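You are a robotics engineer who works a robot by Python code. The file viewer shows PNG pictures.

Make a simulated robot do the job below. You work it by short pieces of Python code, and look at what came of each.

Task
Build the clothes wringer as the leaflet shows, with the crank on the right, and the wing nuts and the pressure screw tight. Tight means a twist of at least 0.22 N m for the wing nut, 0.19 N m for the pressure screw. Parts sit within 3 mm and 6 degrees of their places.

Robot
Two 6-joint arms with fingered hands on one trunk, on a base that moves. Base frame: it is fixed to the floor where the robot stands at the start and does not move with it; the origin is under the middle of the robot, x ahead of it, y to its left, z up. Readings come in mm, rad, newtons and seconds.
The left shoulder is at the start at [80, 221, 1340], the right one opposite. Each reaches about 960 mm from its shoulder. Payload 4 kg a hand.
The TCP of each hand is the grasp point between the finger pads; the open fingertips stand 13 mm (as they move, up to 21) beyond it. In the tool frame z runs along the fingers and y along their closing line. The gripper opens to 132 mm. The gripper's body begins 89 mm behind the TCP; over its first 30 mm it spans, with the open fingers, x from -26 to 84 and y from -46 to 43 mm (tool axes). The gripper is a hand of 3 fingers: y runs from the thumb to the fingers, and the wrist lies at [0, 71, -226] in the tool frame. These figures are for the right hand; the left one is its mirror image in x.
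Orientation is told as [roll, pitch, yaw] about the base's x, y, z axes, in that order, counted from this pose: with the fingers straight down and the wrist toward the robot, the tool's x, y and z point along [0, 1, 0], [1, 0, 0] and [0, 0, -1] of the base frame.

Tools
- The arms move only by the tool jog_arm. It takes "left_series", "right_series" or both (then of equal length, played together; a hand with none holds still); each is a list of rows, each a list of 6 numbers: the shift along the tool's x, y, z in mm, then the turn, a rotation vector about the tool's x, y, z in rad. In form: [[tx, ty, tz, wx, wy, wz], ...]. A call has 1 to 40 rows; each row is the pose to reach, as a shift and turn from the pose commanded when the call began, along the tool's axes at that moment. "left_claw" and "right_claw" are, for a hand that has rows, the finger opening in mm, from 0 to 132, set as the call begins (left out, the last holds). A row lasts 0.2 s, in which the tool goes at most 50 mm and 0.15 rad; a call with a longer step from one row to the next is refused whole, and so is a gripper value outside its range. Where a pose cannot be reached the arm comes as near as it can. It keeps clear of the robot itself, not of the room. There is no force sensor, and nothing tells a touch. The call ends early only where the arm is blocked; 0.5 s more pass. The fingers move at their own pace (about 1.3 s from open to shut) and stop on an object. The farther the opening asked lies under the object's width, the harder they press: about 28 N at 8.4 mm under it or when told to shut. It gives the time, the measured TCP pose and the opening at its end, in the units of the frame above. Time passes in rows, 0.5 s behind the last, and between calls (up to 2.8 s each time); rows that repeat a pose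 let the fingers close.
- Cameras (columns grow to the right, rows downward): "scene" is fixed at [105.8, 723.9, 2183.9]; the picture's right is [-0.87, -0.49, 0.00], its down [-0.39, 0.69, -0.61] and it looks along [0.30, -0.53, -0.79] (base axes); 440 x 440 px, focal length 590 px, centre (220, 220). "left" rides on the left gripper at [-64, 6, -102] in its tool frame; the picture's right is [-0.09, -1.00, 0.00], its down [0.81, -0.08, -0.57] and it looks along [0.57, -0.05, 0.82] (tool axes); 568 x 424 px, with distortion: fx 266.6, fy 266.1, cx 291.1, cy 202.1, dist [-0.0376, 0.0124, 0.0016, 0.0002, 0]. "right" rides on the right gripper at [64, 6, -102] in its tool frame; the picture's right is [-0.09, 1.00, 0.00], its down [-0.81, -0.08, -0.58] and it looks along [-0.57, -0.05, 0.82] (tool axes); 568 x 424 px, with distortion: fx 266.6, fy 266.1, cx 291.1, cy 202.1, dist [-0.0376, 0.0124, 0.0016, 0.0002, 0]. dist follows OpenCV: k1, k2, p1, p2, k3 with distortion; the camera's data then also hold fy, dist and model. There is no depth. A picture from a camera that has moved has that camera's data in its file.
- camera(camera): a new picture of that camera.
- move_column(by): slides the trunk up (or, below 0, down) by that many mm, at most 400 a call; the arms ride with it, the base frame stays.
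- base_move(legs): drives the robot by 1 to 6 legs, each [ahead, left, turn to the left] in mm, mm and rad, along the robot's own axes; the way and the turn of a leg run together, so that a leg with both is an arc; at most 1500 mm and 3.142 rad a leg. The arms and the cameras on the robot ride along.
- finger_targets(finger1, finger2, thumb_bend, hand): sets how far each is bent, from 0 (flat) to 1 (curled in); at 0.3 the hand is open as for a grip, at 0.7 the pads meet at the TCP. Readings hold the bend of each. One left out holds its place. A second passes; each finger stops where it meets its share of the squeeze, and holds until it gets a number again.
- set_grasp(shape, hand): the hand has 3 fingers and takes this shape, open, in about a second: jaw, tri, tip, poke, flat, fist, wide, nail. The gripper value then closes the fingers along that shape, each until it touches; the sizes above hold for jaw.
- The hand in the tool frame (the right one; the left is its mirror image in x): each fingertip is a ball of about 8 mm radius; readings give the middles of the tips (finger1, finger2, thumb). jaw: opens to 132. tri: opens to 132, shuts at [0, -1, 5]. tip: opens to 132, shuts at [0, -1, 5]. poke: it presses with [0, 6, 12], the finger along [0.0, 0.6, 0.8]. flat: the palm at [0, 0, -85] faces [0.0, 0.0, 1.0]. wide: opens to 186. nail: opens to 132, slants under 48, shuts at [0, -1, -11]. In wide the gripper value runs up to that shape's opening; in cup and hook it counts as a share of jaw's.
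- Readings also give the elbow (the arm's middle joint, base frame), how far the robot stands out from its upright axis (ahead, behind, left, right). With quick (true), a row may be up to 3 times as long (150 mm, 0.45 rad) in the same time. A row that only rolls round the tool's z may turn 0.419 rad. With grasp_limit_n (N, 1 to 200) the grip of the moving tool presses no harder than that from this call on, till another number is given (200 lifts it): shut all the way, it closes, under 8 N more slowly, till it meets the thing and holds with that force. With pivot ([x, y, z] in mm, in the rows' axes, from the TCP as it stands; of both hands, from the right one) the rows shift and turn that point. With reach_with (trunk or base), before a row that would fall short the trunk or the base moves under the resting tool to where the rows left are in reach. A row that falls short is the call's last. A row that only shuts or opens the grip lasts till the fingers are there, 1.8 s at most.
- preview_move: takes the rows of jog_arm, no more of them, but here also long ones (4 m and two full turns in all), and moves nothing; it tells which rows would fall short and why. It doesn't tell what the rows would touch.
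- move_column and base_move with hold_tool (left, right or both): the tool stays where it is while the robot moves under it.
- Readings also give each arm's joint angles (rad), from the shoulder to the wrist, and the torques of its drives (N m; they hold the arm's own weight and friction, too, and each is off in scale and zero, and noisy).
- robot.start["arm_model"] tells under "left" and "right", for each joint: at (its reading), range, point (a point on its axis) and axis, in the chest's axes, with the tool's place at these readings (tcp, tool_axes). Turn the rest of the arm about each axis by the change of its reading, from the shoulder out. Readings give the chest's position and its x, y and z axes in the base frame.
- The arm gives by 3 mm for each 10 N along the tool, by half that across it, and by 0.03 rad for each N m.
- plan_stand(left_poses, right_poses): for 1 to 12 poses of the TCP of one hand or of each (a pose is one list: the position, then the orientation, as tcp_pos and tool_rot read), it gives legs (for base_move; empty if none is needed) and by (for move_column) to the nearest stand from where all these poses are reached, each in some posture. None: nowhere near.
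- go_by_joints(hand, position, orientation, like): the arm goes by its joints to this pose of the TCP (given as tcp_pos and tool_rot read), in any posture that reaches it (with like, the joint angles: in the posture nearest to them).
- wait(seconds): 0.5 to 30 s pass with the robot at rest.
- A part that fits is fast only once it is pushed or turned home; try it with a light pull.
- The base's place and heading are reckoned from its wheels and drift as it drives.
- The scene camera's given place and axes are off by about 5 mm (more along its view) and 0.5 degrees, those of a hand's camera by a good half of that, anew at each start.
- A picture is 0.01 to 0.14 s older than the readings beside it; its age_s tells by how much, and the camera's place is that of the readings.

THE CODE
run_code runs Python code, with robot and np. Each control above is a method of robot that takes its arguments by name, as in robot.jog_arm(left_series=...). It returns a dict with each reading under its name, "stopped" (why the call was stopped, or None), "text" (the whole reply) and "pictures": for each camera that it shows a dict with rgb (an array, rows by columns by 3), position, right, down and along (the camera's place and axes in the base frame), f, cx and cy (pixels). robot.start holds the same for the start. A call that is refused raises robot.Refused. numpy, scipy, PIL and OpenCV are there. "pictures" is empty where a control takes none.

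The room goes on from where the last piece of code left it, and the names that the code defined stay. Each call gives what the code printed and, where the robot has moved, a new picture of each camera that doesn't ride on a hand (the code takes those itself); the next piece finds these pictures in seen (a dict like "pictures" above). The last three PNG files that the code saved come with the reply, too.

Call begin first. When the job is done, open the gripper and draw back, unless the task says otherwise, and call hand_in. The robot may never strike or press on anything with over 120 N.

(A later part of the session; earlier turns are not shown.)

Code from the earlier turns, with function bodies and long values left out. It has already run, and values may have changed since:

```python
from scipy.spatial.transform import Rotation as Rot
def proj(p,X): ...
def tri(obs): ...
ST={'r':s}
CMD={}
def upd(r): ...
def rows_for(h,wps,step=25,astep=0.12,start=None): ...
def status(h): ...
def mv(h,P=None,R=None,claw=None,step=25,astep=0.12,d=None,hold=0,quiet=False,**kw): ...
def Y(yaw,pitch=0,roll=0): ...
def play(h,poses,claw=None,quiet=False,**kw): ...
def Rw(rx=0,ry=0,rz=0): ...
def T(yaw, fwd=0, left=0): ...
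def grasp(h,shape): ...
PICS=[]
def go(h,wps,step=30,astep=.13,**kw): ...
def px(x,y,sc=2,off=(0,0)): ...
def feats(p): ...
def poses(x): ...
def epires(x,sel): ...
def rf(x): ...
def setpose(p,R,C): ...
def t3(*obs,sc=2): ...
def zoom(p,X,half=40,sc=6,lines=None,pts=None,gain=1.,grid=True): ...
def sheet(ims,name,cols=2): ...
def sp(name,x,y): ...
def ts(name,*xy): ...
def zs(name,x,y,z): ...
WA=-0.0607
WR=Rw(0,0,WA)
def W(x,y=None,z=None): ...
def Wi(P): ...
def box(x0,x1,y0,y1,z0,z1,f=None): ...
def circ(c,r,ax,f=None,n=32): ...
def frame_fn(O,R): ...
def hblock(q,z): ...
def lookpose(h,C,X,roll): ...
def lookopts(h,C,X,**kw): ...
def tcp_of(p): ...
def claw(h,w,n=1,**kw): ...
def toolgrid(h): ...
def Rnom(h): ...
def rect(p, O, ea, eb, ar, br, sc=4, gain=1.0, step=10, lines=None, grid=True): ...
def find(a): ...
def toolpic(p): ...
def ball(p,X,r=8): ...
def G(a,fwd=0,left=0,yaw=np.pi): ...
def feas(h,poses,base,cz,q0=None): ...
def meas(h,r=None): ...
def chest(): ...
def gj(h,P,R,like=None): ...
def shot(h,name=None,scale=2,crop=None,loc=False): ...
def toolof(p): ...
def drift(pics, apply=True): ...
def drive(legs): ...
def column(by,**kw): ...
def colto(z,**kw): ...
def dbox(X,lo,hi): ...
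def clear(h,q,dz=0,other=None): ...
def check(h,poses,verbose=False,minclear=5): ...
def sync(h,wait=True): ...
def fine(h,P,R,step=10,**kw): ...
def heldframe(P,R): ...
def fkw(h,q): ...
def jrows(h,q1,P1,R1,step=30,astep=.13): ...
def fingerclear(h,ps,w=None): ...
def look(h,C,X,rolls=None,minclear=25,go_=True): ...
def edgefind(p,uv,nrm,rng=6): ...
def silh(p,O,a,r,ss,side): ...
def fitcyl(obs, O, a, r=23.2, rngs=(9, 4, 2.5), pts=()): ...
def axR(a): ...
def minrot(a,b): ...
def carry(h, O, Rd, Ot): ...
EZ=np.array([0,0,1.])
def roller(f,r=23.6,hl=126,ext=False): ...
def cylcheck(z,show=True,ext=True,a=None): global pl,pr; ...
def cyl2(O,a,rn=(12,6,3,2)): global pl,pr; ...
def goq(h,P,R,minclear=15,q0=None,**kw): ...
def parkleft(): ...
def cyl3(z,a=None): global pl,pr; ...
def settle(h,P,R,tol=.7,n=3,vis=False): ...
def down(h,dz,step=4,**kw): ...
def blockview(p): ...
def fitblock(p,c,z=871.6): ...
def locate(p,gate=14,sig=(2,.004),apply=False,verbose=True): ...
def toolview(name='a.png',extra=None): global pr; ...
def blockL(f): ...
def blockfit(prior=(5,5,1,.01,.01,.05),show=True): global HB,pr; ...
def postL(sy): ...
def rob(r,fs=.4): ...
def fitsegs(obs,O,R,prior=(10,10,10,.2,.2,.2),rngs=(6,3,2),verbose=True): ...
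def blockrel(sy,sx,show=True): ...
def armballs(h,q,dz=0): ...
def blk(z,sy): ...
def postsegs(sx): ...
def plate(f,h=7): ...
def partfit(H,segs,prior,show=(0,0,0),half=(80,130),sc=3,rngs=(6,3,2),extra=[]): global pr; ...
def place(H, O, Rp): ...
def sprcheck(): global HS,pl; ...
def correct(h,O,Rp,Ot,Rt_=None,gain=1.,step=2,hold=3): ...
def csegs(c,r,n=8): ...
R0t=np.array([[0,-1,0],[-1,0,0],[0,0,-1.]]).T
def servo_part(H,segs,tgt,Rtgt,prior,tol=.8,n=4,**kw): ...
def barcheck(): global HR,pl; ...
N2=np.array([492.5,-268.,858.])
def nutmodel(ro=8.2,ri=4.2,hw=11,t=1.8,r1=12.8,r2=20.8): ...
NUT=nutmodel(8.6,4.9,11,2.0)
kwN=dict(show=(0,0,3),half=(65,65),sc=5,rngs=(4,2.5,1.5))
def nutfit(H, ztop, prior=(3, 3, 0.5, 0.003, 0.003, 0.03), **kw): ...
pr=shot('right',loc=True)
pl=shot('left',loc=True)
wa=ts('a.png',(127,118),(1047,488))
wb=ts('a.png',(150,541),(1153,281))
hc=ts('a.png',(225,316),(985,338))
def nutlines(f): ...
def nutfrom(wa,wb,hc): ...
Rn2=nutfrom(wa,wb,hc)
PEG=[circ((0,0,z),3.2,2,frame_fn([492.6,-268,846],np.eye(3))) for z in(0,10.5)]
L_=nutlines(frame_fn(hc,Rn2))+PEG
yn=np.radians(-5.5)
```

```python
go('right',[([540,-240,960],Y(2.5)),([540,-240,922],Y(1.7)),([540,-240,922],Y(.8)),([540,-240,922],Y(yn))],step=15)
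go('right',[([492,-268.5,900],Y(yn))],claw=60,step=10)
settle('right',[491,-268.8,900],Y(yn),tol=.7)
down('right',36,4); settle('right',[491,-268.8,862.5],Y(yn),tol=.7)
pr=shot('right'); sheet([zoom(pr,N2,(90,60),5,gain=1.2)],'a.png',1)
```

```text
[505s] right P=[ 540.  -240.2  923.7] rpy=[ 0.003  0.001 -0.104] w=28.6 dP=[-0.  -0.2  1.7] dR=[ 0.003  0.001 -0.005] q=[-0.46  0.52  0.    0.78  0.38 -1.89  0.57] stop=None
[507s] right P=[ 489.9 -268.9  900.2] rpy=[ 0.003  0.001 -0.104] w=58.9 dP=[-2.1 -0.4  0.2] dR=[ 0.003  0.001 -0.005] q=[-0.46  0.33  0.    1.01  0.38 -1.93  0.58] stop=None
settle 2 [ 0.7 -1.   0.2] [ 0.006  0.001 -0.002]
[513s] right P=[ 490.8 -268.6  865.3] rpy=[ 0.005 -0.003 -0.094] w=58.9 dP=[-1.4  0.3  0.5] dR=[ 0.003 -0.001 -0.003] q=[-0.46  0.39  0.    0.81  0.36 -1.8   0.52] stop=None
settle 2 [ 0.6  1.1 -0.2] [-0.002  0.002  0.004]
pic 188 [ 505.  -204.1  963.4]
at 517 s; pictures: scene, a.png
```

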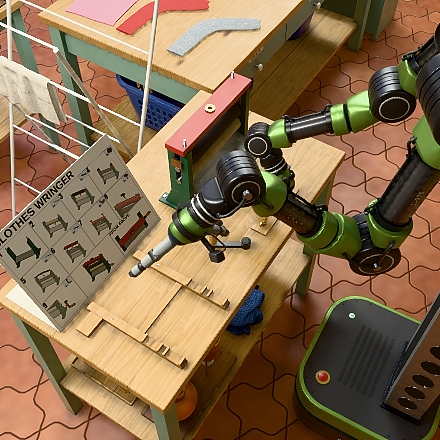

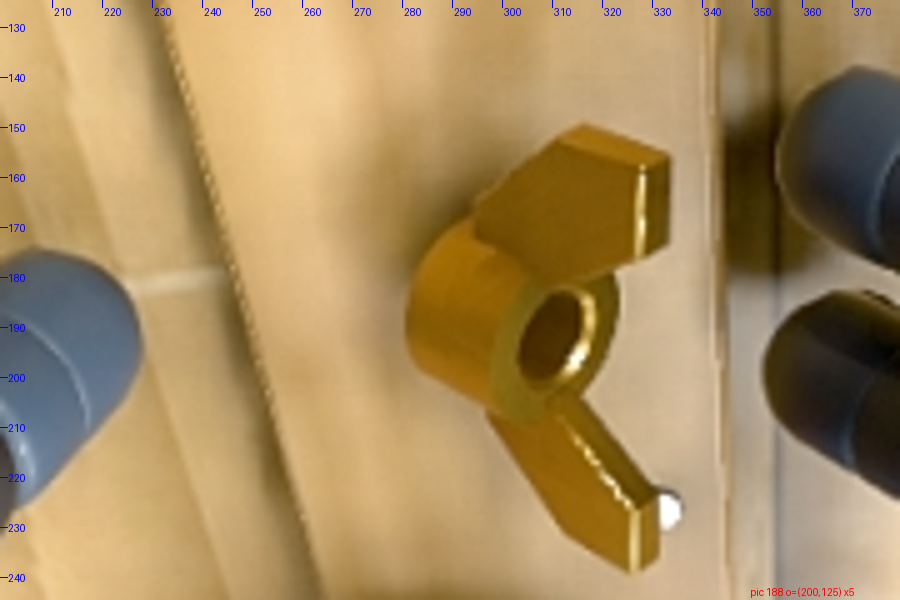

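```python
ims=[]
for dx in(17,3,3):
    mv('right',d=-dx*Y(yn)[:,1],step=1.2,hold=2); pr=shot('right'); ims.append(zoom(pr,N2,(50,55),4,gain=1.2))
sheet(ims,'a.png',3)
```

```text
[520s] right P=[ 473.6 -267.2  863.9] rpy=[-0.005 -0.004 -0.103] w=58.7 dP=[-2.1 -0.8  1.3] dR=[ 0.    -0.001 -0.008] q=[-0.48  0.34  0.    0.88  0.37 -1.81  0.56] stop=None
pic 189 [ 487.4 -201.8  963.5]
[522s] right P=[ 472.3 -267.6  862.4] rpy=[-0.004 -0.007 -0.101] w=59.4 dP=[-0.5 -1.5 -0.2] dR=[ 0.001 -0.004 -0.006] q=[-0.48  0.33  0.    0.89  0.37 -1.81  0.56] stop=None
pic 190 [ 485.9 -203.6  964.2]
[523s] right P=[ 469.2 -266.5  862.2] rpy=[-0.006 -0.009 -0.103] w=59.9 dP=[-0.6 -0.7 -0.4] dR=[-0.001 -0.006 -0.008] q=[-0.49  0.32  0.    0.9   0.37 -1.81  0.57] stop=None
pic 191 [ 482.7 -201.8  964. ]
at 523 s; pictures: scene, a.png
```

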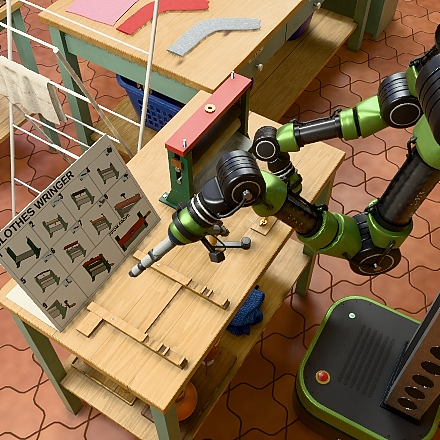

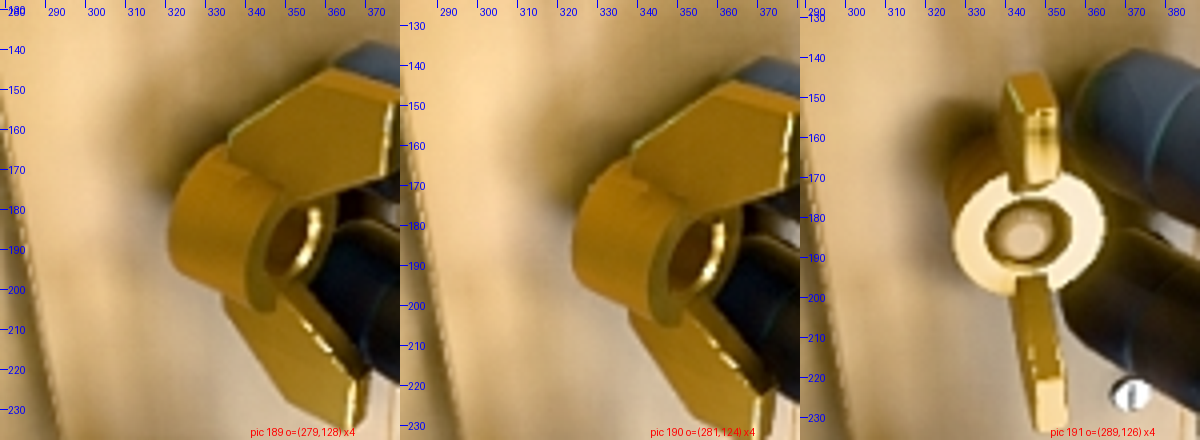

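```python
mv('right',d=21*Y(yn)[:,1]+EZ*1,step=2,hold=2); claw('right',34)
pr=shot('right'); Pt,Rt=toolof(pr); HN=(Rt.T@(N2-Pt),R0t.copy()); print(HN[0])
HN=partfit(HN,NUT,(4,4,1,.003,.003,.15),**{**kwN,'rngs':(9,6,3,1.5)})
```

```text
[525s] right P=[ 490.5 -269.7  863.1] rpy=[-0.004 -0.005 -0.105] w=59.0 dP=[-0.3 -1.8 -0.5] dR=[ 0.001 -0.002 -0.01 ] q=[-0.46  0.39  0.    0.81  0.35 -1.79  0.54] stop=None
claw 34 -> 32.4 [[11.6, 25.5, 5.3], [-12.0, 24.5, 4.8], [-0.1, -23.9, 3.9]] [0.6, 0.6, 0.6]
pic 192 [ 502.2 -204.5  965.2]
[1.653 3.187 6.013]
pic 193 [ 502.2 -204.5  965.2]
fit: shift [-2.7  2.   0.5] turn [ 0.    -0.     0.058] med res 0.33
in tool [-0.4  5.9  5.5] axes x,y [-0.058 -0.998 -0.   ] [-0.998  0.058 -0.   ]
at 527 s; pictures: scene, a.png
```

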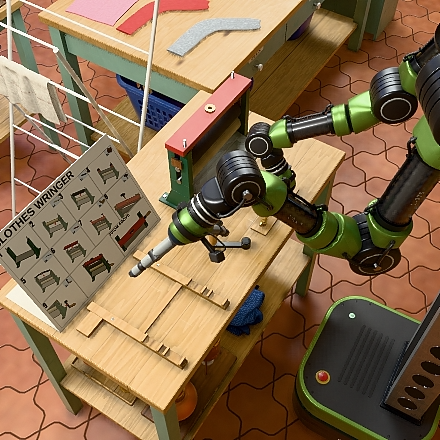

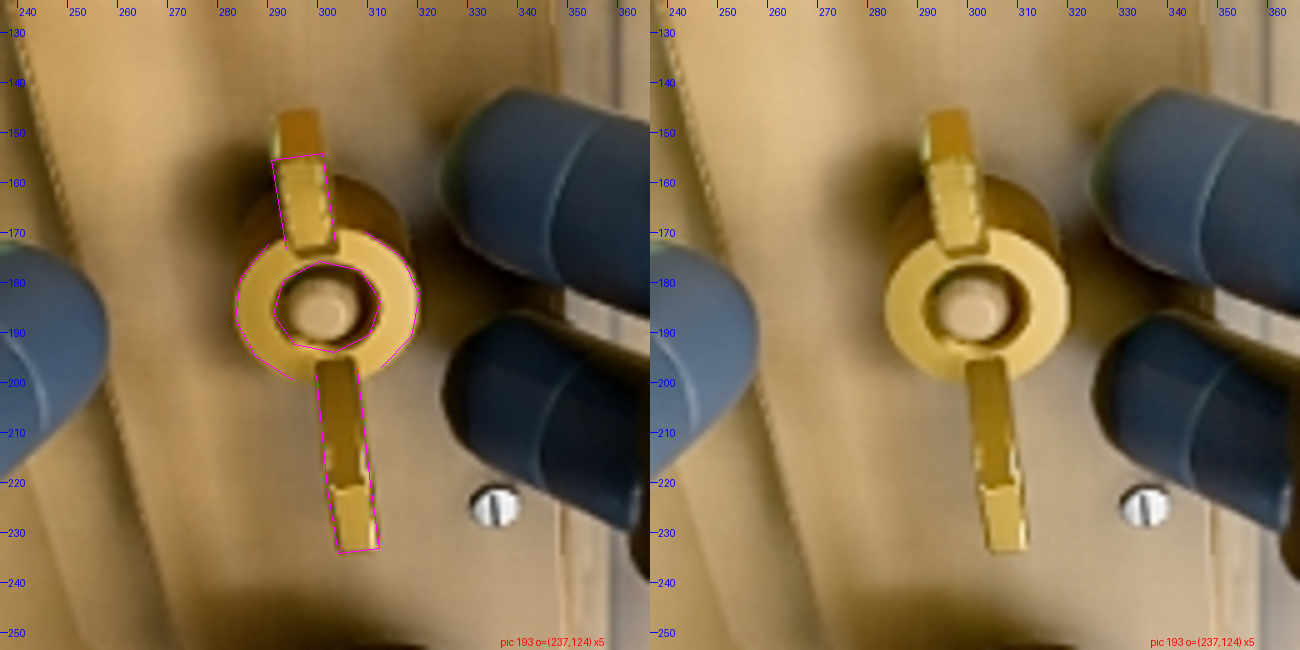

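```python
e=HN[0]-[0,2.8,5.5]; P,R=CMD['right']; Rd=Rot.from_rotvec([0,0,-0.05]).as_matrix()
ps=rows_for('right',[(P+R@e,R@Rd)],1.5,.02); play('right',ps+[ps[-1]]*2,quiet=True); HN=(np.array([0,2.8,5.5]),Rd.T@HN[1])
for i in range(6):
    HN=partfit(HN,NUT,(3,3,2,.003,.003,.03),**kwN); r=ST['r']
    print('  cmd z',CMD['right'][0][2].round(1),'meas',meas('right')[0][2].round(1),'cam',toolof(pr)[0][2].round(1),r['right_fingertips'],r['right_joint torques'])
    if i<5: mv('right',d=-1.2*EZ,hold=2,quiet=True); HN=(HN[0]-[0,0,1],HN[1])
```

```text
pic 194 [ 502.2 -203.6  963.9]
fit: shift [-0.2  0.2  1. ] turn [ 0.    -0.     0.004] med res 0.31
in tool [-0.2  3.   4.5] axes x,y [-0.013 -1.    -0.001] [-1.     0.013 -0.   ]
  cmd z 863.6 meas 863.0 cam 863.0 [[11.6, 25.5, 5.3], [-12.2, 25.1, 5.7], [-0.4, -26.5, 3.6]] [-0.08, 15.22, 0.94, 5.01, 0.33, -0.3, -0.06]
pic 195 [ 502.3 -203.2  964.4]
fit: shift [ 0.5 -0.6  0. ] turn [-0.    -0.    -0.015] med res 0.27
in tool [0.4 2.5 3.5] axes x,y [ 0.003 -1.    -0.001] [-1.    -0.003 -0.   ]
  cmd z 862.4 meas 863.0 cam 863.4 [[11.4, 23.7, 4.4], [-12.3, 24.4, 5.3], [-0.4, -26.5, 3.6]] [-0.14, 14.63, 0.81, 4.93, 0.19, -0.2, 0.0]
pic 196 [ 502.4 -205.5  962.9]
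fit: shift [ 0.   0.  -0.8] turn [-0.     0.    -0.002] med res 0.23
in tool [0.3 2.5 3.3] axes x,y [ 0.005 -1.    -0.001] [-1.    -0.005 -0.   ]
  cmd z 861.2 meas 862.5 cam 861.9 [[11.8, 25.3, 5.3], [-12.3, 24.4, 5.3], [-0.4, -26.5, 3.6]] [-0.58, 12.94, 0.75, 4.4, 0.35, -0.1, -0.04]
pic 197 [ 502.8 -205.4  962.6]
fit: shift [ 0.4  0.2 -0.8] turn [-0.    -0.     0.003] med res 0.25
in tool [0.1 2.  3.1] axes x,y [ 0.002 -1.    -0.001] [-1.    -0.002  0.   ]
  cmd z 860.0 meas 862.4 cam 861.6 [[11.8, 25.3, 5.3], [-11.8, 23.7, 4.8], [-0.4, -26.5, 3.6]] [-0.86, 13.46, 0.8, 4.72, 0.54, 0.1, -0.16]
pic 198 [ 503.  -204.   962.6]
fit: shift [ 0.2 -0.  -1.1] turn [-0.    -0.     0.006] med res 0.29
in tool [0.2 1.9 3.2] axes x,y [-0.004 -1.    -0.001] [-1.     0.004  0.   ]
  cmd z 858.8 meas 862.7 cam 861.4 [[12.2, 24.4, 5.1], [-12.1, 25.2, 5.4], [-0.4, -26.5, 3.6]] [-0.56, 11.29, 0.81, 3.72, 0.59, 0.24, -0.24]
pic 199 [ 503.1 -204.   962.5]
fit: shift [ 0.4  0.2 -1.3] turn [-0.    -0.     0.005] med res 0.24
in tool [-0.   1.5  3.4] axes x,y [-0.009 -1.    -0.001] [-1.     0.009  0.001]
  cmd z 857.6 meas 862.2 cam 861.3 [[12.2, 24.4, 5.1], [-12.1, 25.2, 5.4], [-0.4, -26.5, 3.6]] [-0.95, 11.5, 0.87, 3.45, 0.38, 0.46, -0.18]
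at 531 s; pictures: scene, a.png
```

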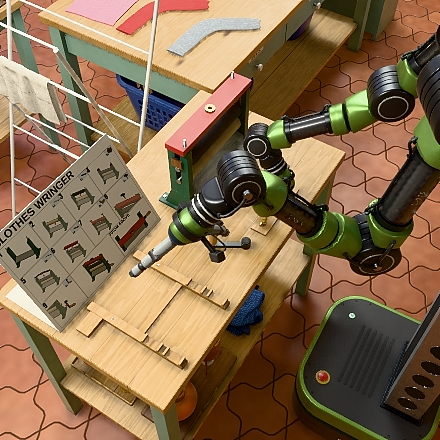

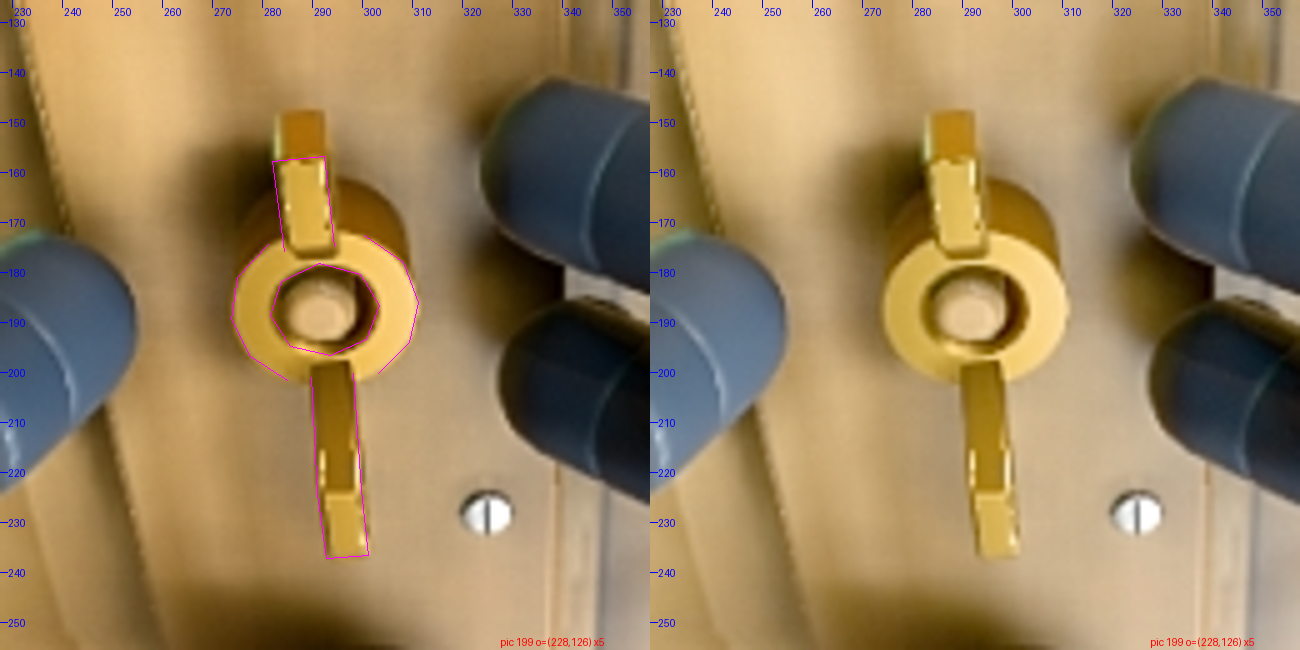

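```python
mv('right',d=5.5*EZ,hold=2)
def rimc(p,O):
    O2,R2=fitsegs([(p,NUT[:16])],O,WR,prior=(4,4,.01,.001,.001,.001),rngs=(6,3,1.5),verbose=False); return (p,*proj(p,O2)[0])
for ids in((174,176,180),(193,194,196,199)): pass
obs=[rimc(PICS[i],N2+[1.5,0,0]) for i in(175,176,180)]+[rimc(PICS[i],N2+[1.,0,0]) for i in(193,194,196,199)]
print(tri(obs))
print('plate screw',tri([(PICS[199],*px(487,513,5,(228,126))),(PICS[193],*px(496,507,5,(237,124))),(PICS[174],*px(72,830,9,(261,114)))]))
q=toolpic(PICS[199]); f=frame_fn(*HN)
sheet([zoom(q,HN[0],(30,45),11,[circ((0,0,0),8.6,2,f),circ((0,0,-10),8.6,2,f),circ((0,0,-12),8.6,2,f)]),zoom(q,HN[0],(30,45),11,gain=1.3)],'a.png')
```

```text
[532s] right P=[ 492.4 -270.3  863.1] rpy=[-0.004 -0.005 -0.05 ] w=33.0 dP=[-1.4 -1.8  0. ] dR=[ 0.001 -0.003 -0.005] q=[-0.46  0.41  0.    0.78  0.32 -1.79  0.49] stop=None
(array([ 494.402, -269.218,  858.625]), [array([ 0. , -0.8]), array([-0.4,  0.4]), array([-0.9,  0.5]), array([-1.5, -1.6]), array([-1.3, -0.5]), array([2.9, 1.8]), array([-1.5,  0.3])])
plate screw (array([ 505.096, -266.006,  893.428]), [array([-3.7,  2.2]), array([-3.4, -2.4]), array([-5.6,  0.7])])
at 532 s; pictures: scene, a.png
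```

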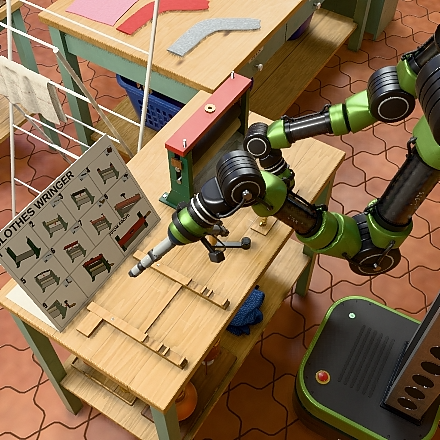

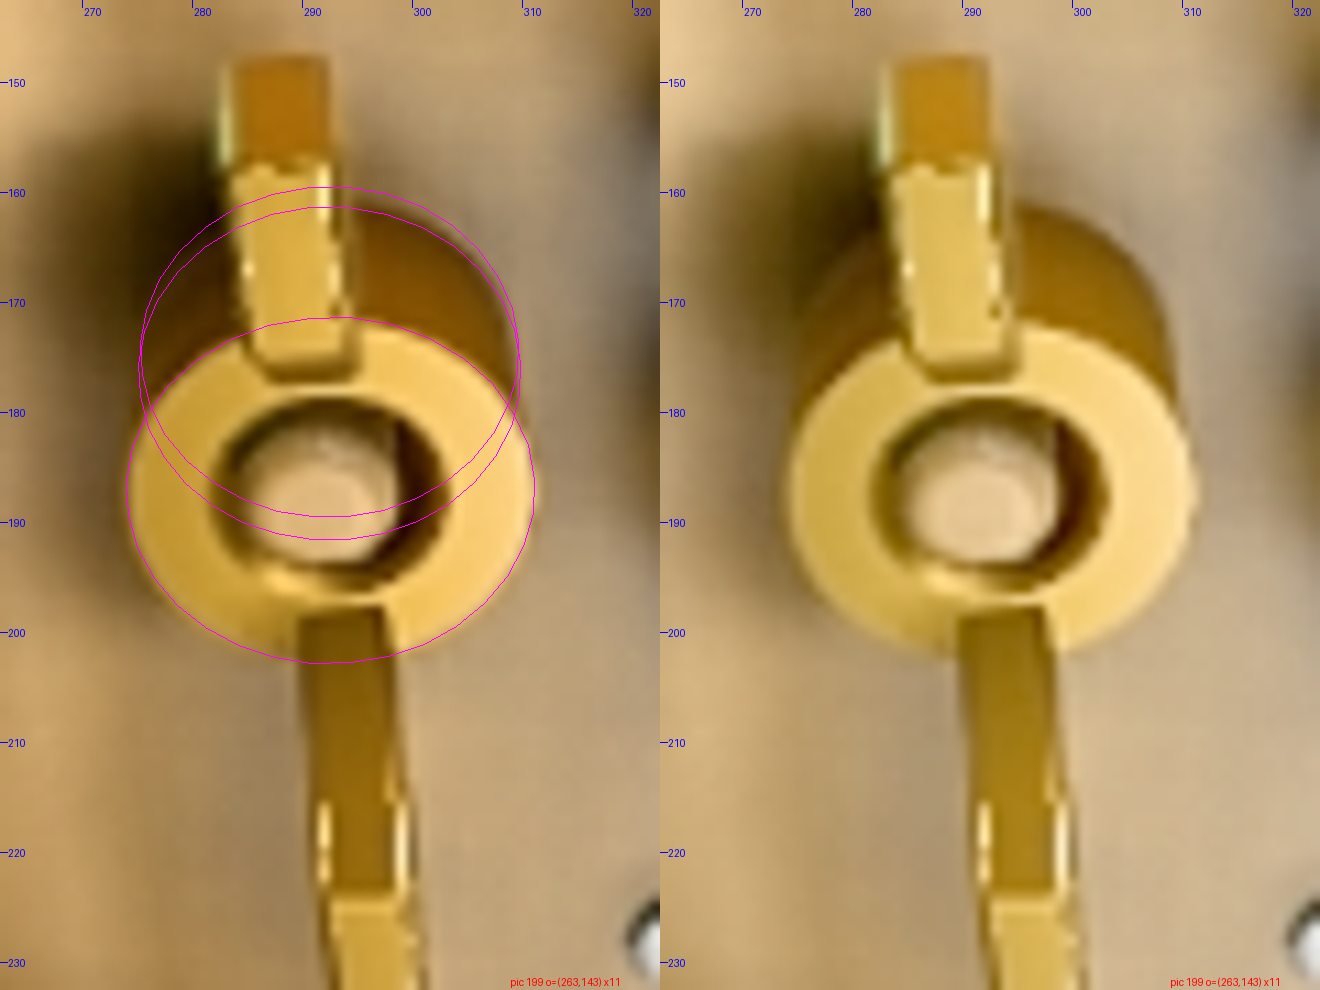

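```python
status('right')
import inspect
print({k:v for k,v in ST['r'].items() if k not in('pictures','text')})
p=shot('right','a.png')
print(len(PICS))
```

```text
[532s] right P=[ 492.4 -270.3  863.1] rpy=[-0.004 -0.005 -0.05 ] w=33.0 dP=[-1.4 -1.8  0. ] dR=[ 0.001 -0.003 -0.005] q=[-0.46  0.41  0.    0.78  0.32 -1.79  0.49] stop=None
{'stopped': None, 'clock': 532.1, 'left_tcp_pos': [497.3, 199.4, 1223.6], 'left_tool_rot': [0.277, 0.125, -1.985], 'left_width': 185.3, 'left_shape': 'wide', 'left_bend': [0.03, 0.03, 0.09], 'left_fingertips': [[-12.5, 101.6, -12.1], [12.6, 102.3, -11.6], [0.4, -103.3, -13.6]], 'left_joint angles': [0.581, 0.075, 0.0, 2.292, -0.225, -1.527, -2.571], 'left_joint torques': [-0.01, 7.91, 0.35, 5.83, 0.28, 0.77, -0.05], 'left_elbow': [180.0, -12.7, 1212.8], 'right_tcp_pos': [487.5, -272.2, 863.1], 'right_tool_rot': [-0.004, -0.005, -0.05], 'right_width': 33.0, 'right_shape': 'jaw', 'right_bend': [0.58, 0.59, 0.6], 'right_fingertips': [[12.1, 27.1, 5.8], [-11.9, 27.1, 6.1], [-0.4, -26.5, 3.6]], 'right_joint angles': [-0.464, 0.407, 0.0, 0.775, 0.325, -1.794, 0.489], 'right_joint torques': [-0.53, 13.94, 0.85, 5.26, 0.35, -0.23, 0.03], 'right_elbow': [281.4, -408.8, 1256.8], "right joints allow a turn about the tool's z of": [2.443, -3.665], 'trunk travel left (down, up)': [-838.0, 2.0], 'robot x, y, heading': [40.5, -273.6, -0.004], 'stands out': [580.0, 290.0, 579.0, 315.0], 'chest position': [44.9, -268.9, 1584.1], 'chest axes': [[1.0, -0.0005, -0.002], [0.0005, 1.0, -0.0011], [0.002, 0.0011, 1.0]]}
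pic 200 [ 501.4 -203.4  963.8]
201
at 532 s; pictures: a.png
```

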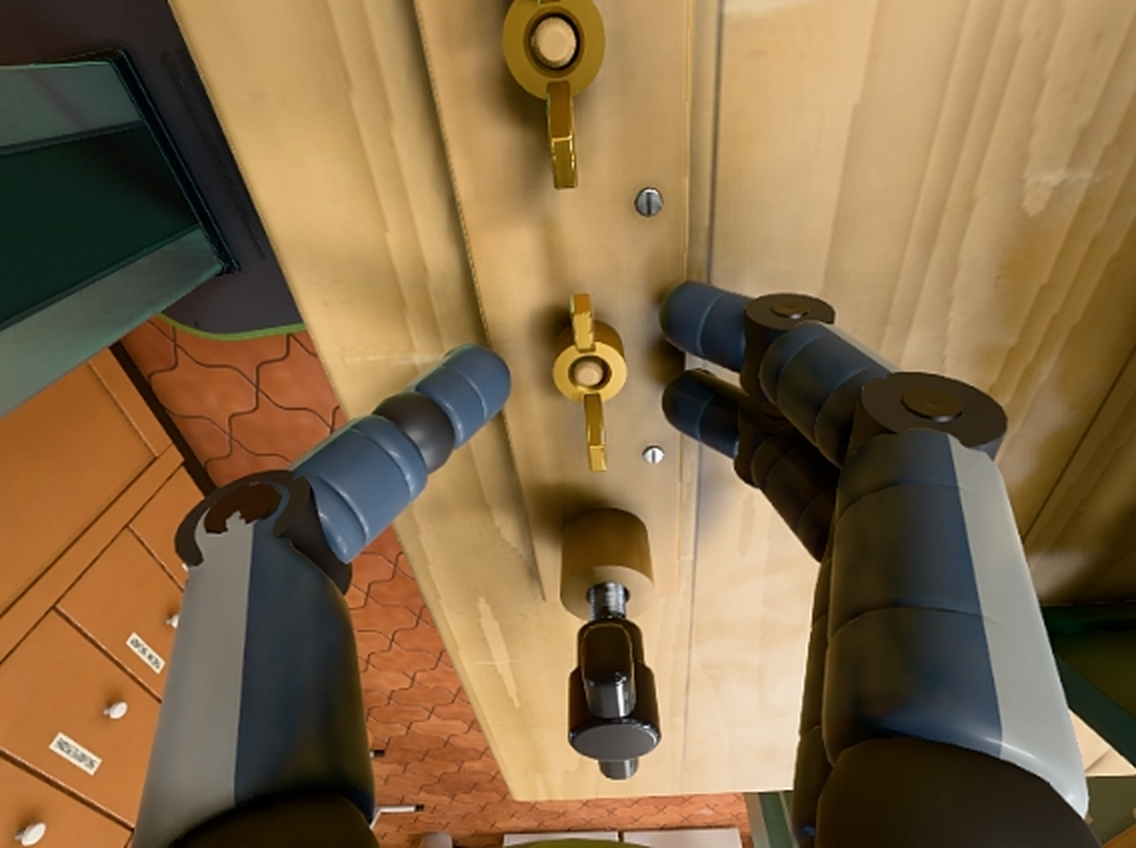

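```python
grasp('left','nail')
ims=[]
for w in (45,27,15):
    claw('left',w,2)
    print(w,ST['r']['left_width'],ST['r']['left_fingertips'],ST['r']['left_bend'])
    p=shot('left')
    from PIL import Image
    im=Image.fromarray(p['rgb'][120:300,170:410]).resize((720,540),Image.BICUBIC)
    ims.append(im)
grasp('left','jaw')
claw('left',15,2)
print(ST['r']['left_width'],ST['r']['left_fingertips'],ST['r']['left_bend'])
p=shot('left');ims.append(Image.fromarray(p['rgb'][120:300,170:410]).resize((720,540),Image.BICUBIC))
S=Image.new('RGB',(1440,1080))
for i,im in enumerate(ims): S.paste(im,((i%2)*720,(i//2)*540))
S.save('a.png')
```

```text
nail 131.9 [[-12.0, 74.9, 4.5], [12.5, 74.9, 4.8], [-0.2, -76.2, 4.1]]
claw 45 -> 44.6 [[-12.2, 31.2, -10.8], [12.0, 31.2, -10.7], [0.6, -31.2, -12.4]] [0.6, 0.6, 0.48]
45 44.6 [[-12.2, 31.2, -10.8], [12.0, 31.2, -10.7], [0.6, -31.2, -12.4]] [0.6, 0.6, 0.48]
pic 201 [ 409.2  222.1 1305.9]
claw 27 -> 26.6 [[-11.4, 20.8, -10.9], [12.1, 21.0, -10.6], [-0.2, -21.4, -12.5]] [0.68, 0.67, 0.48]
27 26.6 [[-11.4, 20.8, -10.9], [12.1, 21.0, -10.6], [-0.2, -21.4, -12.5]] [0.68, 0.67, 0.48]
pic 202 [ 409.3  222.  1306.1]
claw 15 -> 14.4 [[-12.1, 15.2, -11.6], [12.5, 14.9, -10.9], [1.0, -15.3, -11.7]] [0.71, 0.71, 0.52]
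15 14.4 [[-12.1, 15.2, -11.6], [12.5, 14.9, -10.9], [1.0, -15.3, -11.7]] [0.71, 0.71, 0.52]
pic 203 [ 409.3  222.  1306.1]
jaw 131.1 [[-12.0, 72.0, 6.2], [11.9, 72.7, 6.4], [0.5, -73.3, 5.7]]
claw 15 -> 15.7 [[-11.6, 14.6, 4.5], [12.3, 15.4, 5.0], [0.3, -15.8, 4.4]] [0.66, 0.66, 0.65]
15.7 [[-11.6, 14.6, 4.5], [12.3, 15.4, 5.0], [0.3, -15.8, 4.4]] [0.66, 0.66, 0.65]
pic 204 [ 409.3  222.  1306.1]
at 542 s; pictures: scene, a.png
```

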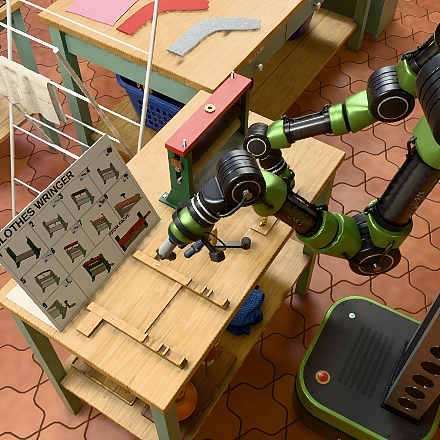

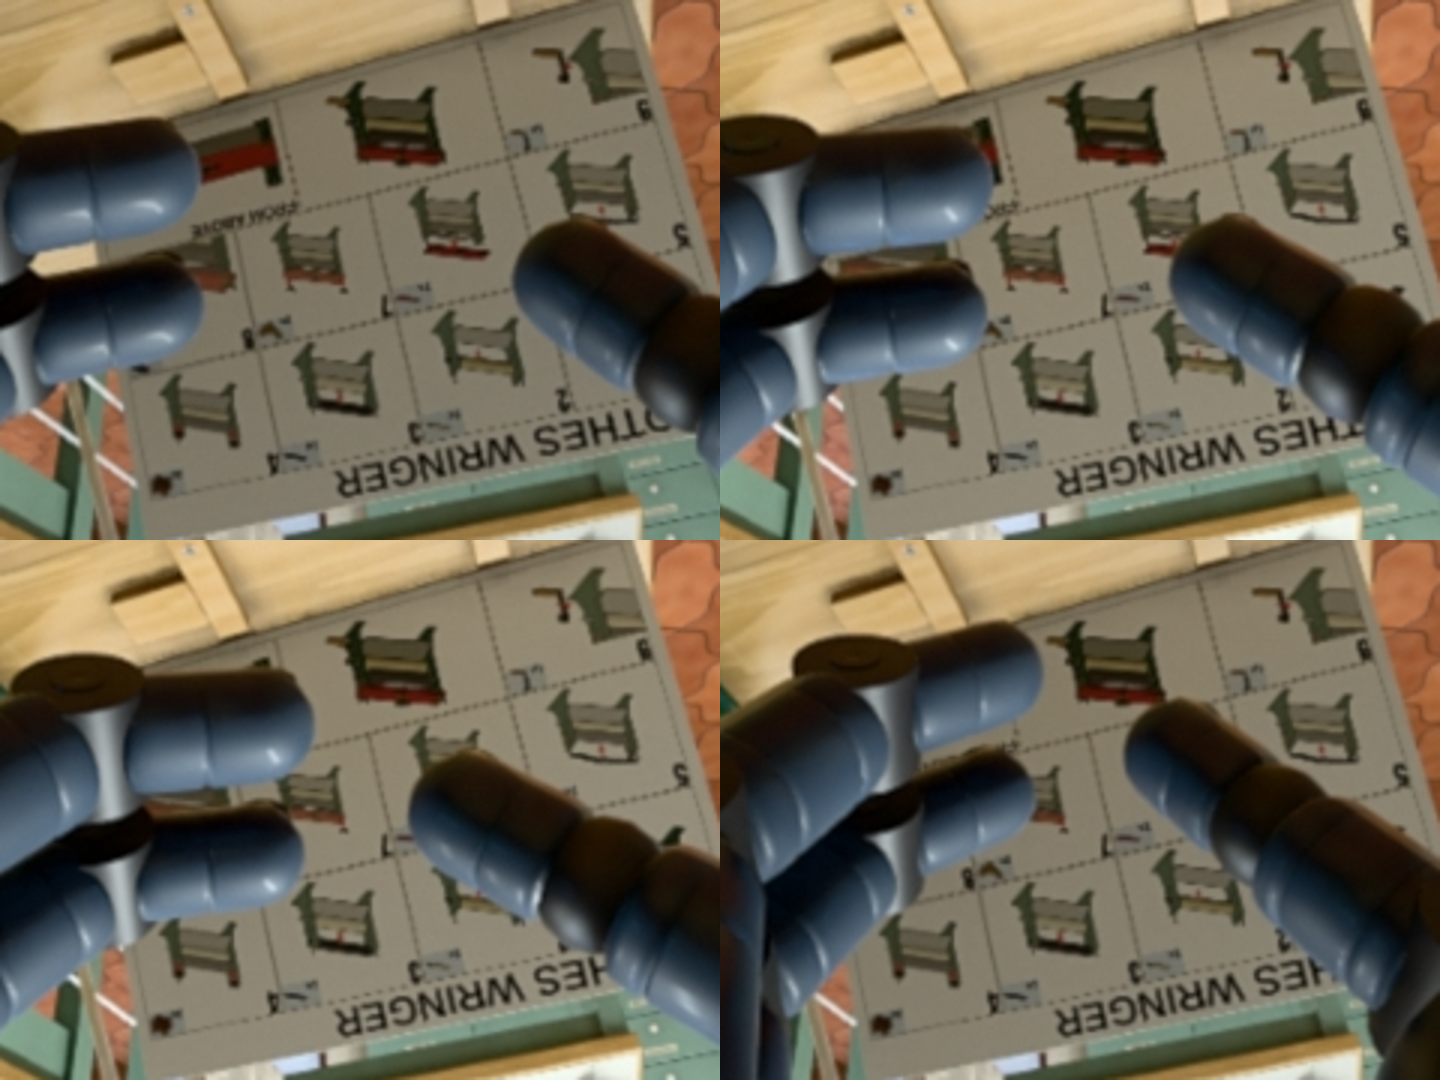

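```python
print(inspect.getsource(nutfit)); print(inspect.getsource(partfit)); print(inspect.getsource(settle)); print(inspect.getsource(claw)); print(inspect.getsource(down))
mv('right',d=[0,0,28],step=8)
grasp('right','nail')
claw('right',30,2)
print(ST['r']['right_fingertips'])
Rn=Rw(0,-0.03,0)@Y(-0.047)
go('right',[(np.array([492.0,-268.5,853.0]),Rn)],step=6,hold=1) if False else mv('right',P=np.array([492.0,-268.5,853.0]),R=Rn,step=6,hold=2)
print(ST['r']['right_fingertips'])
p=shot('right','a.png')
print(HN)
```

```text
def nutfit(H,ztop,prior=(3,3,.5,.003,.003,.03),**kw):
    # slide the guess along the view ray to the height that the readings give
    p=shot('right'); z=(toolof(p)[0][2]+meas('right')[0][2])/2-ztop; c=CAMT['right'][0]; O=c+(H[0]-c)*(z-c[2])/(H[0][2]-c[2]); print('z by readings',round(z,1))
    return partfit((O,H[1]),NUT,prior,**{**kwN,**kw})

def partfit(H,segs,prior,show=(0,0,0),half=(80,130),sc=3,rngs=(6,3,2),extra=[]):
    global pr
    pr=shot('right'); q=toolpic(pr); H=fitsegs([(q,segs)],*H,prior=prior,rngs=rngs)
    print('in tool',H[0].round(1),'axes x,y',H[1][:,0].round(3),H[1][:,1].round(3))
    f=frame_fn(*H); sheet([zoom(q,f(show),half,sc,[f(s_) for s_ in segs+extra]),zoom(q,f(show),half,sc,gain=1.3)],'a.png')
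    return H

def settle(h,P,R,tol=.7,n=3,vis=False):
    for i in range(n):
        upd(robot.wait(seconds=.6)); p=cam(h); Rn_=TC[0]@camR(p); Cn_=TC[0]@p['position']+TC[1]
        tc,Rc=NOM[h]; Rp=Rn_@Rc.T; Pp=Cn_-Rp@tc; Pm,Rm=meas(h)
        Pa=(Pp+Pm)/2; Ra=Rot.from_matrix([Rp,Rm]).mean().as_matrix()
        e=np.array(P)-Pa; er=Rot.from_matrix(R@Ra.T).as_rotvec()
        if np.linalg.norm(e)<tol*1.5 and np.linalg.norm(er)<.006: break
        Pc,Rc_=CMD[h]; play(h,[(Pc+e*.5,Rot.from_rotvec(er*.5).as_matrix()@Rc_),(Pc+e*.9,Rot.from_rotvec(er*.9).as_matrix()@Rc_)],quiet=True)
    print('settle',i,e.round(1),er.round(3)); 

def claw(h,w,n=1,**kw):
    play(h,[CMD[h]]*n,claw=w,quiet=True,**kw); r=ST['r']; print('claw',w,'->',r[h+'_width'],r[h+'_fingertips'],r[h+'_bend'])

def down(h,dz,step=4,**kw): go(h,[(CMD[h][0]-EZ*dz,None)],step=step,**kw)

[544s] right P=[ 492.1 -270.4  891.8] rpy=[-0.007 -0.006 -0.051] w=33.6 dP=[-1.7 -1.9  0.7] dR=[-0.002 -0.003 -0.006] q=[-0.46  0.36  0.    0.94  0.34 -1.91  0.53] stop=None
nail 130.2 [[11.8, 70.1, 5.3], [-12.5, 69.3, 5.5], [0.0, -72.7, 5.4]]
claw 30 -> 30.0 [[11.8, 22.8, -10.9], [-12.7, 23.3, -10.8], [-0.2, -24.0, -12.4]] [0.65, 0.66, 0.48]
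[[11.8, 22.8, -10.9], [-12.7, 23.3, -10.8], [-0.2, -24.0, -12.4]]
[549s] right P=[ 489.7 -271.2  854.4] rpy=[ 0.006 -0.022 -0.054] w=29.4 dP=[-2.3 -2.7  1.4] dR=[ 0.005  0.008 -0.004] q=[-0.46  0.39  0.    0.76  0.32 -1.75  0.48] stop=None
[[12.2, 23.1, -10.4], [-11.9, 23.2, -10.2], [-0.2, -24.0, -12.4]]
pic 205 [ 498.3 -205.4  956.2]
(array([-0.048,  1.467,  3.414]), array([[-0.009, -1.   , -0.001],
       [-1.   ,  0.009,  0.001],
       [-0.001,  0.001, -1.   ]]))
at 549 s; pictures: scene, a.png
```

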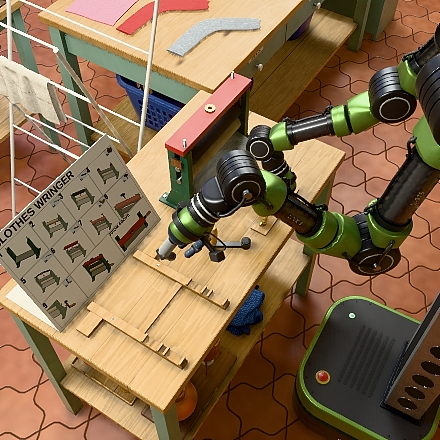

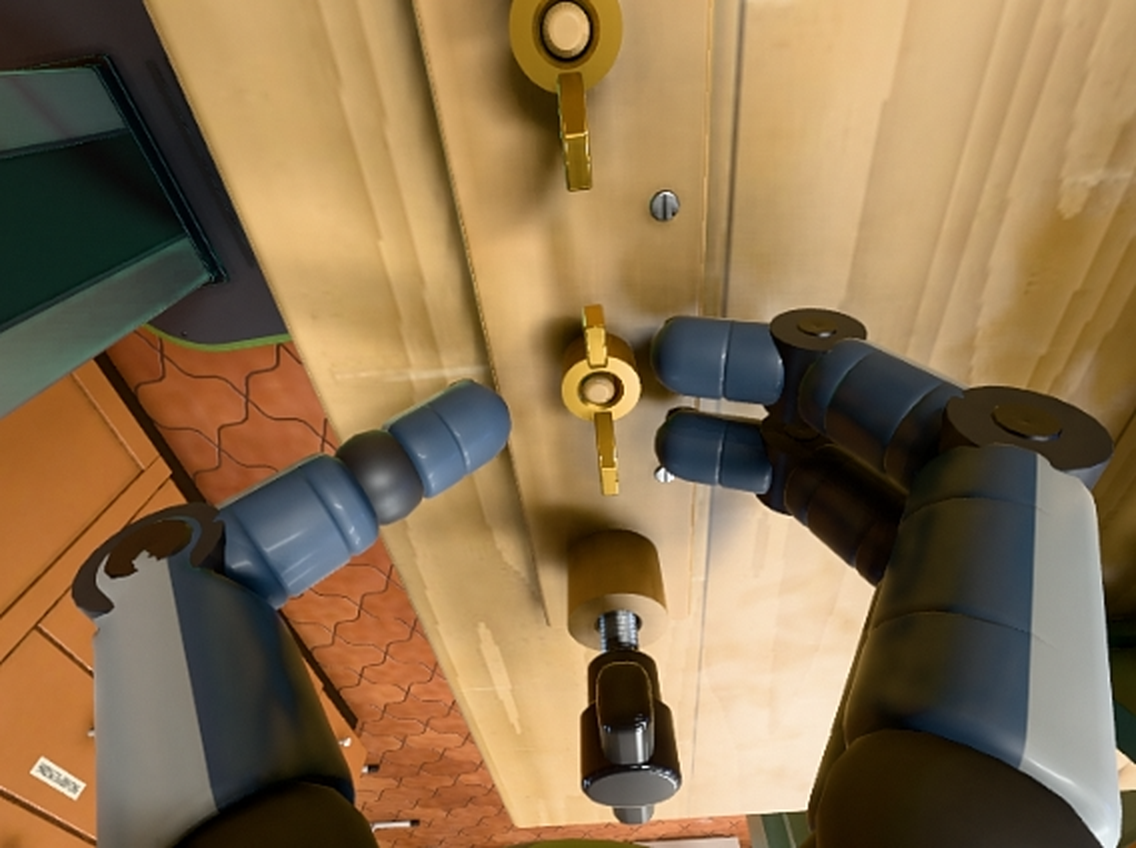

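```python
HN=(np.array([2.5,4.5,-4.2]),HN[1])
HN=nutfit(HN,858.6)
```

```text
pic 206 [ 498.3 -205.4  956.2]
z by readings -4.3
pic 207 [ 498.3 -205.4  956.2]
fit: shift [-0.3  1.5  0.3] turn [ 0.    -0.    -0.006] med res 0.31
in tool [ 1.1  4.8 -4.6] axes x,y [-0.003 -1.    -0.002] [-1.     0.003  0.001]
at 549 s; pictures: a.png
```

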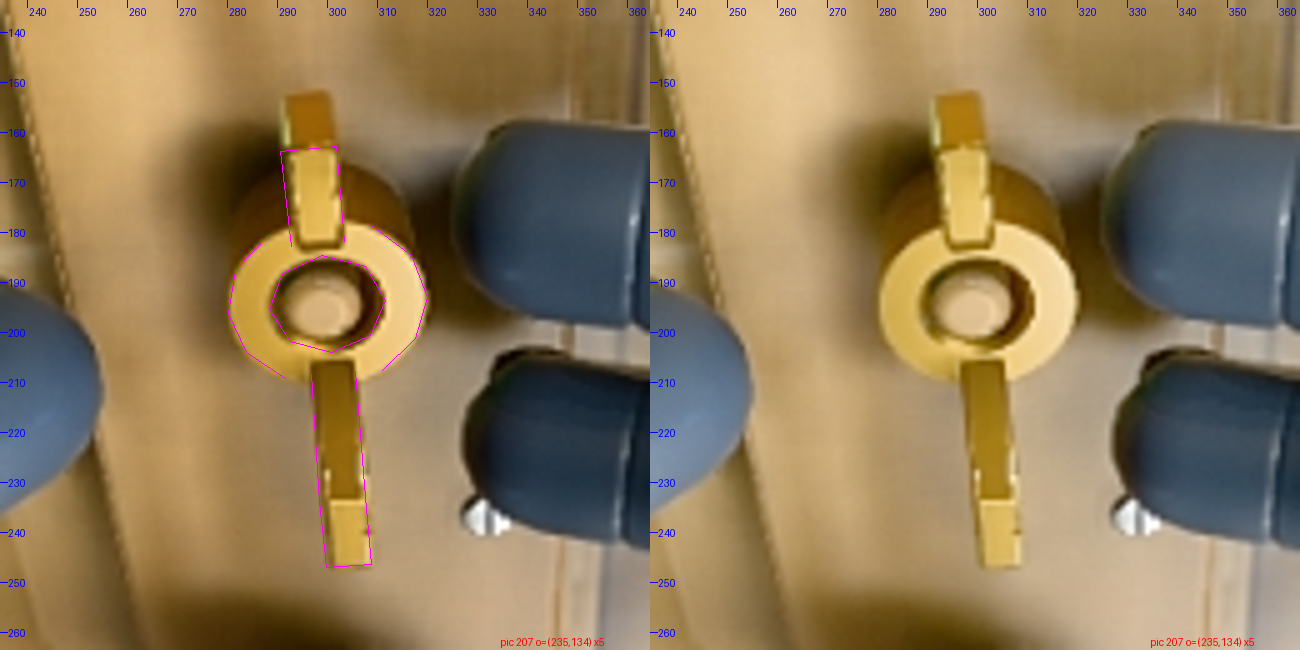

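```python
mv('right',d=[2.3,1.0,-2],step=1.5,hold=1)
claw('right',23,2)
mv('right',d=[0,0,-4.5],step=1.5,hold=2)
print(ST['r']['right_fingertips'],ST['r']['right_joint torques'])
HN=(np.array([0,2.6,-11]),HN[1])
HN=nutfit(HN,858.6)
```

```text
[550s] right P=[ 492.7 -268.4  851. ] rpy=[ 0.003 -0.021 -0.049] w=29.4 dP=[-1.6 -0.9 -0. ] dR=[0.002 0.009 0.001] q=[-0.47  0.42  0.    0.72  0.32 -1.73  0.47] stop=None
claw 23 -> 24.0 [[12.8, 20.0, -11.2], [-11.7, 20.0, -11.3], [-0.3, -21.3, -12.1]] [0.68, 0.68, 0.48]
[552s] right P=[ 495.  -267.5  847.4] rpy=[ 0.005 -0.025 -0.052] w=24.0 dP=[0.7 0.  0.9] dR=[ 0.004  0.005 -0.002] q=[-0.47  0.43  0.    0.68  0.32 -1.71  0.46] stop=None
[[12.8, 20.0, -11.2], [-11.9, 19.5, -11.0], [-0.3, -21.3, -12.1]] [-0.83, 15.28, 0.91, 4.84, 0.5, -0.25, 0.03]
pic 208 [ 501.3 -203.7  948.3]
z by readings -11.7
pic 209 [ 501.3 -203.7  948.3]
fit: shift [1.1 1.7 0. ] turn [-0.    -0.001  0.001] med res 0.23
in tool [ -1.2   1.5 -11.7] axes x,y [-0.003 -1.    -0.002] [-1.     0.003  0.001]
at 552 s; pictures: scene, a.png
```

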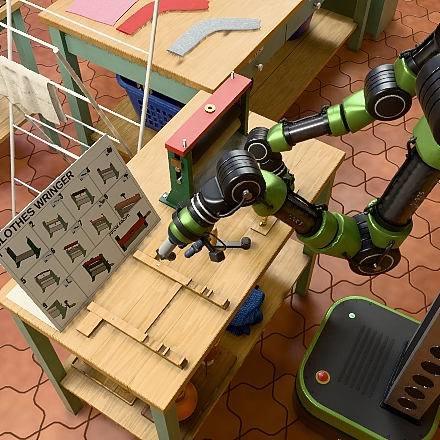

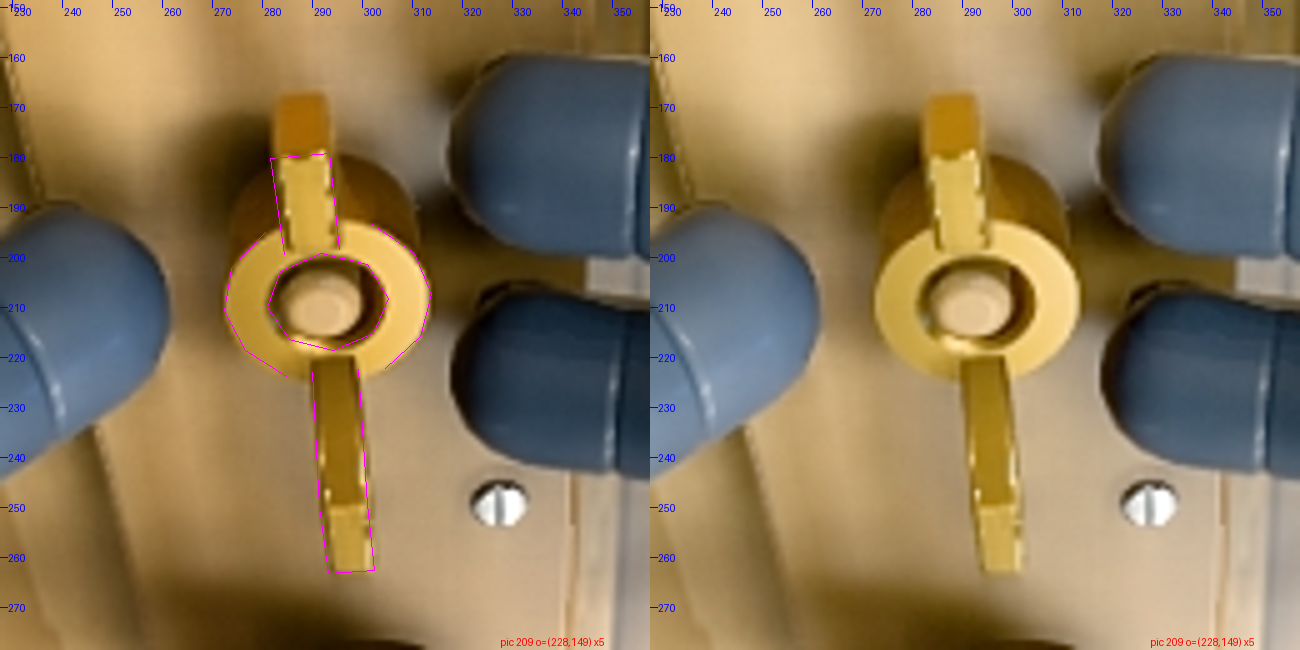

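```python
mv('right',d=[-1.0,-1.0,-0.5],step=1,hold=2)
print(ST['r']['right_fingertips'],ST['r']['right_joint torques'])
for i in range(2):
    mv('right',d=[0,0,-1],step=1,hold=2)
    print(ST['r']['right_fingertips'],ST['r']['right_joint torques'])
HN=(np.array([0,2.6,-13]),HN[1])
HN=nutfit(HN,858.6)
```

```text
[553s] right P=[ 492.5 -269.1  846.6] rpy=[ 0.005 -0.023 -0.052] w=23.4 dP=[-0.8 -0.6  0.6] dR=[ 0.004  0.007 -0.002] q=[-0.46  0.43  0.    0.69  0.32 -1.71  0.46] stop=None
[[12.8, 20.0, -11.2], [-11.9, 19.5, -11.0], [-1.0, -19.9, -11.8]] [0.02, 13.38, 0.72, 4.93, 0.13, -0.22, 0.06]
[554s] right P=[ 492.2 -269.   846.4] rpy=[ 0.006 -0.021 -0.053] w=23.0 dP=[-1.1 -0.5  1.4] dR=[ 0.005  0.009 -0.003] q=[-0.46  0.43  0.    0.68  0.32 -1.71  0.46] stop=None
[[12.8, 20.0, -11.2], [-11.9, 19.5, -11.0], [-1.0, -19.9, -11.8]] [-0.38, 14.39, 0.7, 4.65, 0.3, 0.29, -0.14]
[554s] right P=[ 492.  -269.   846.1] rpy=[ 0.005 -0.02  -0.051] w=23.3 dP=[-1.3 -0.5  2.1] dR=[ 0.004  0.01  -0.001] q=[-0.46  0.44  0.    0.67  0.32 -1.71  0.46] stop=None
[[12.8, 20.0, -11.2], [-11.9, 19.5, -11.0], [-1.0, -19.9, -11.8]] [-0.53, 13.81, 0.83, 4.05, 0.34, 0.65, -0.21]
pic 210 [ 500.4 -203.9  947.2]
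z by readings -12.9
pic 211 [ 500.4 -203.9  947.2]
fit: shift [-0.9 -0.1  0.1] turn [ 0.    -0.    -0.001] med res 0.27
in tool [ -0.    3.5 -12.9] axes x,y [-0.002 -1.    -0.003] [-1.     0.002  0.   ]
at 555 s; pictures: scene, a.png
```

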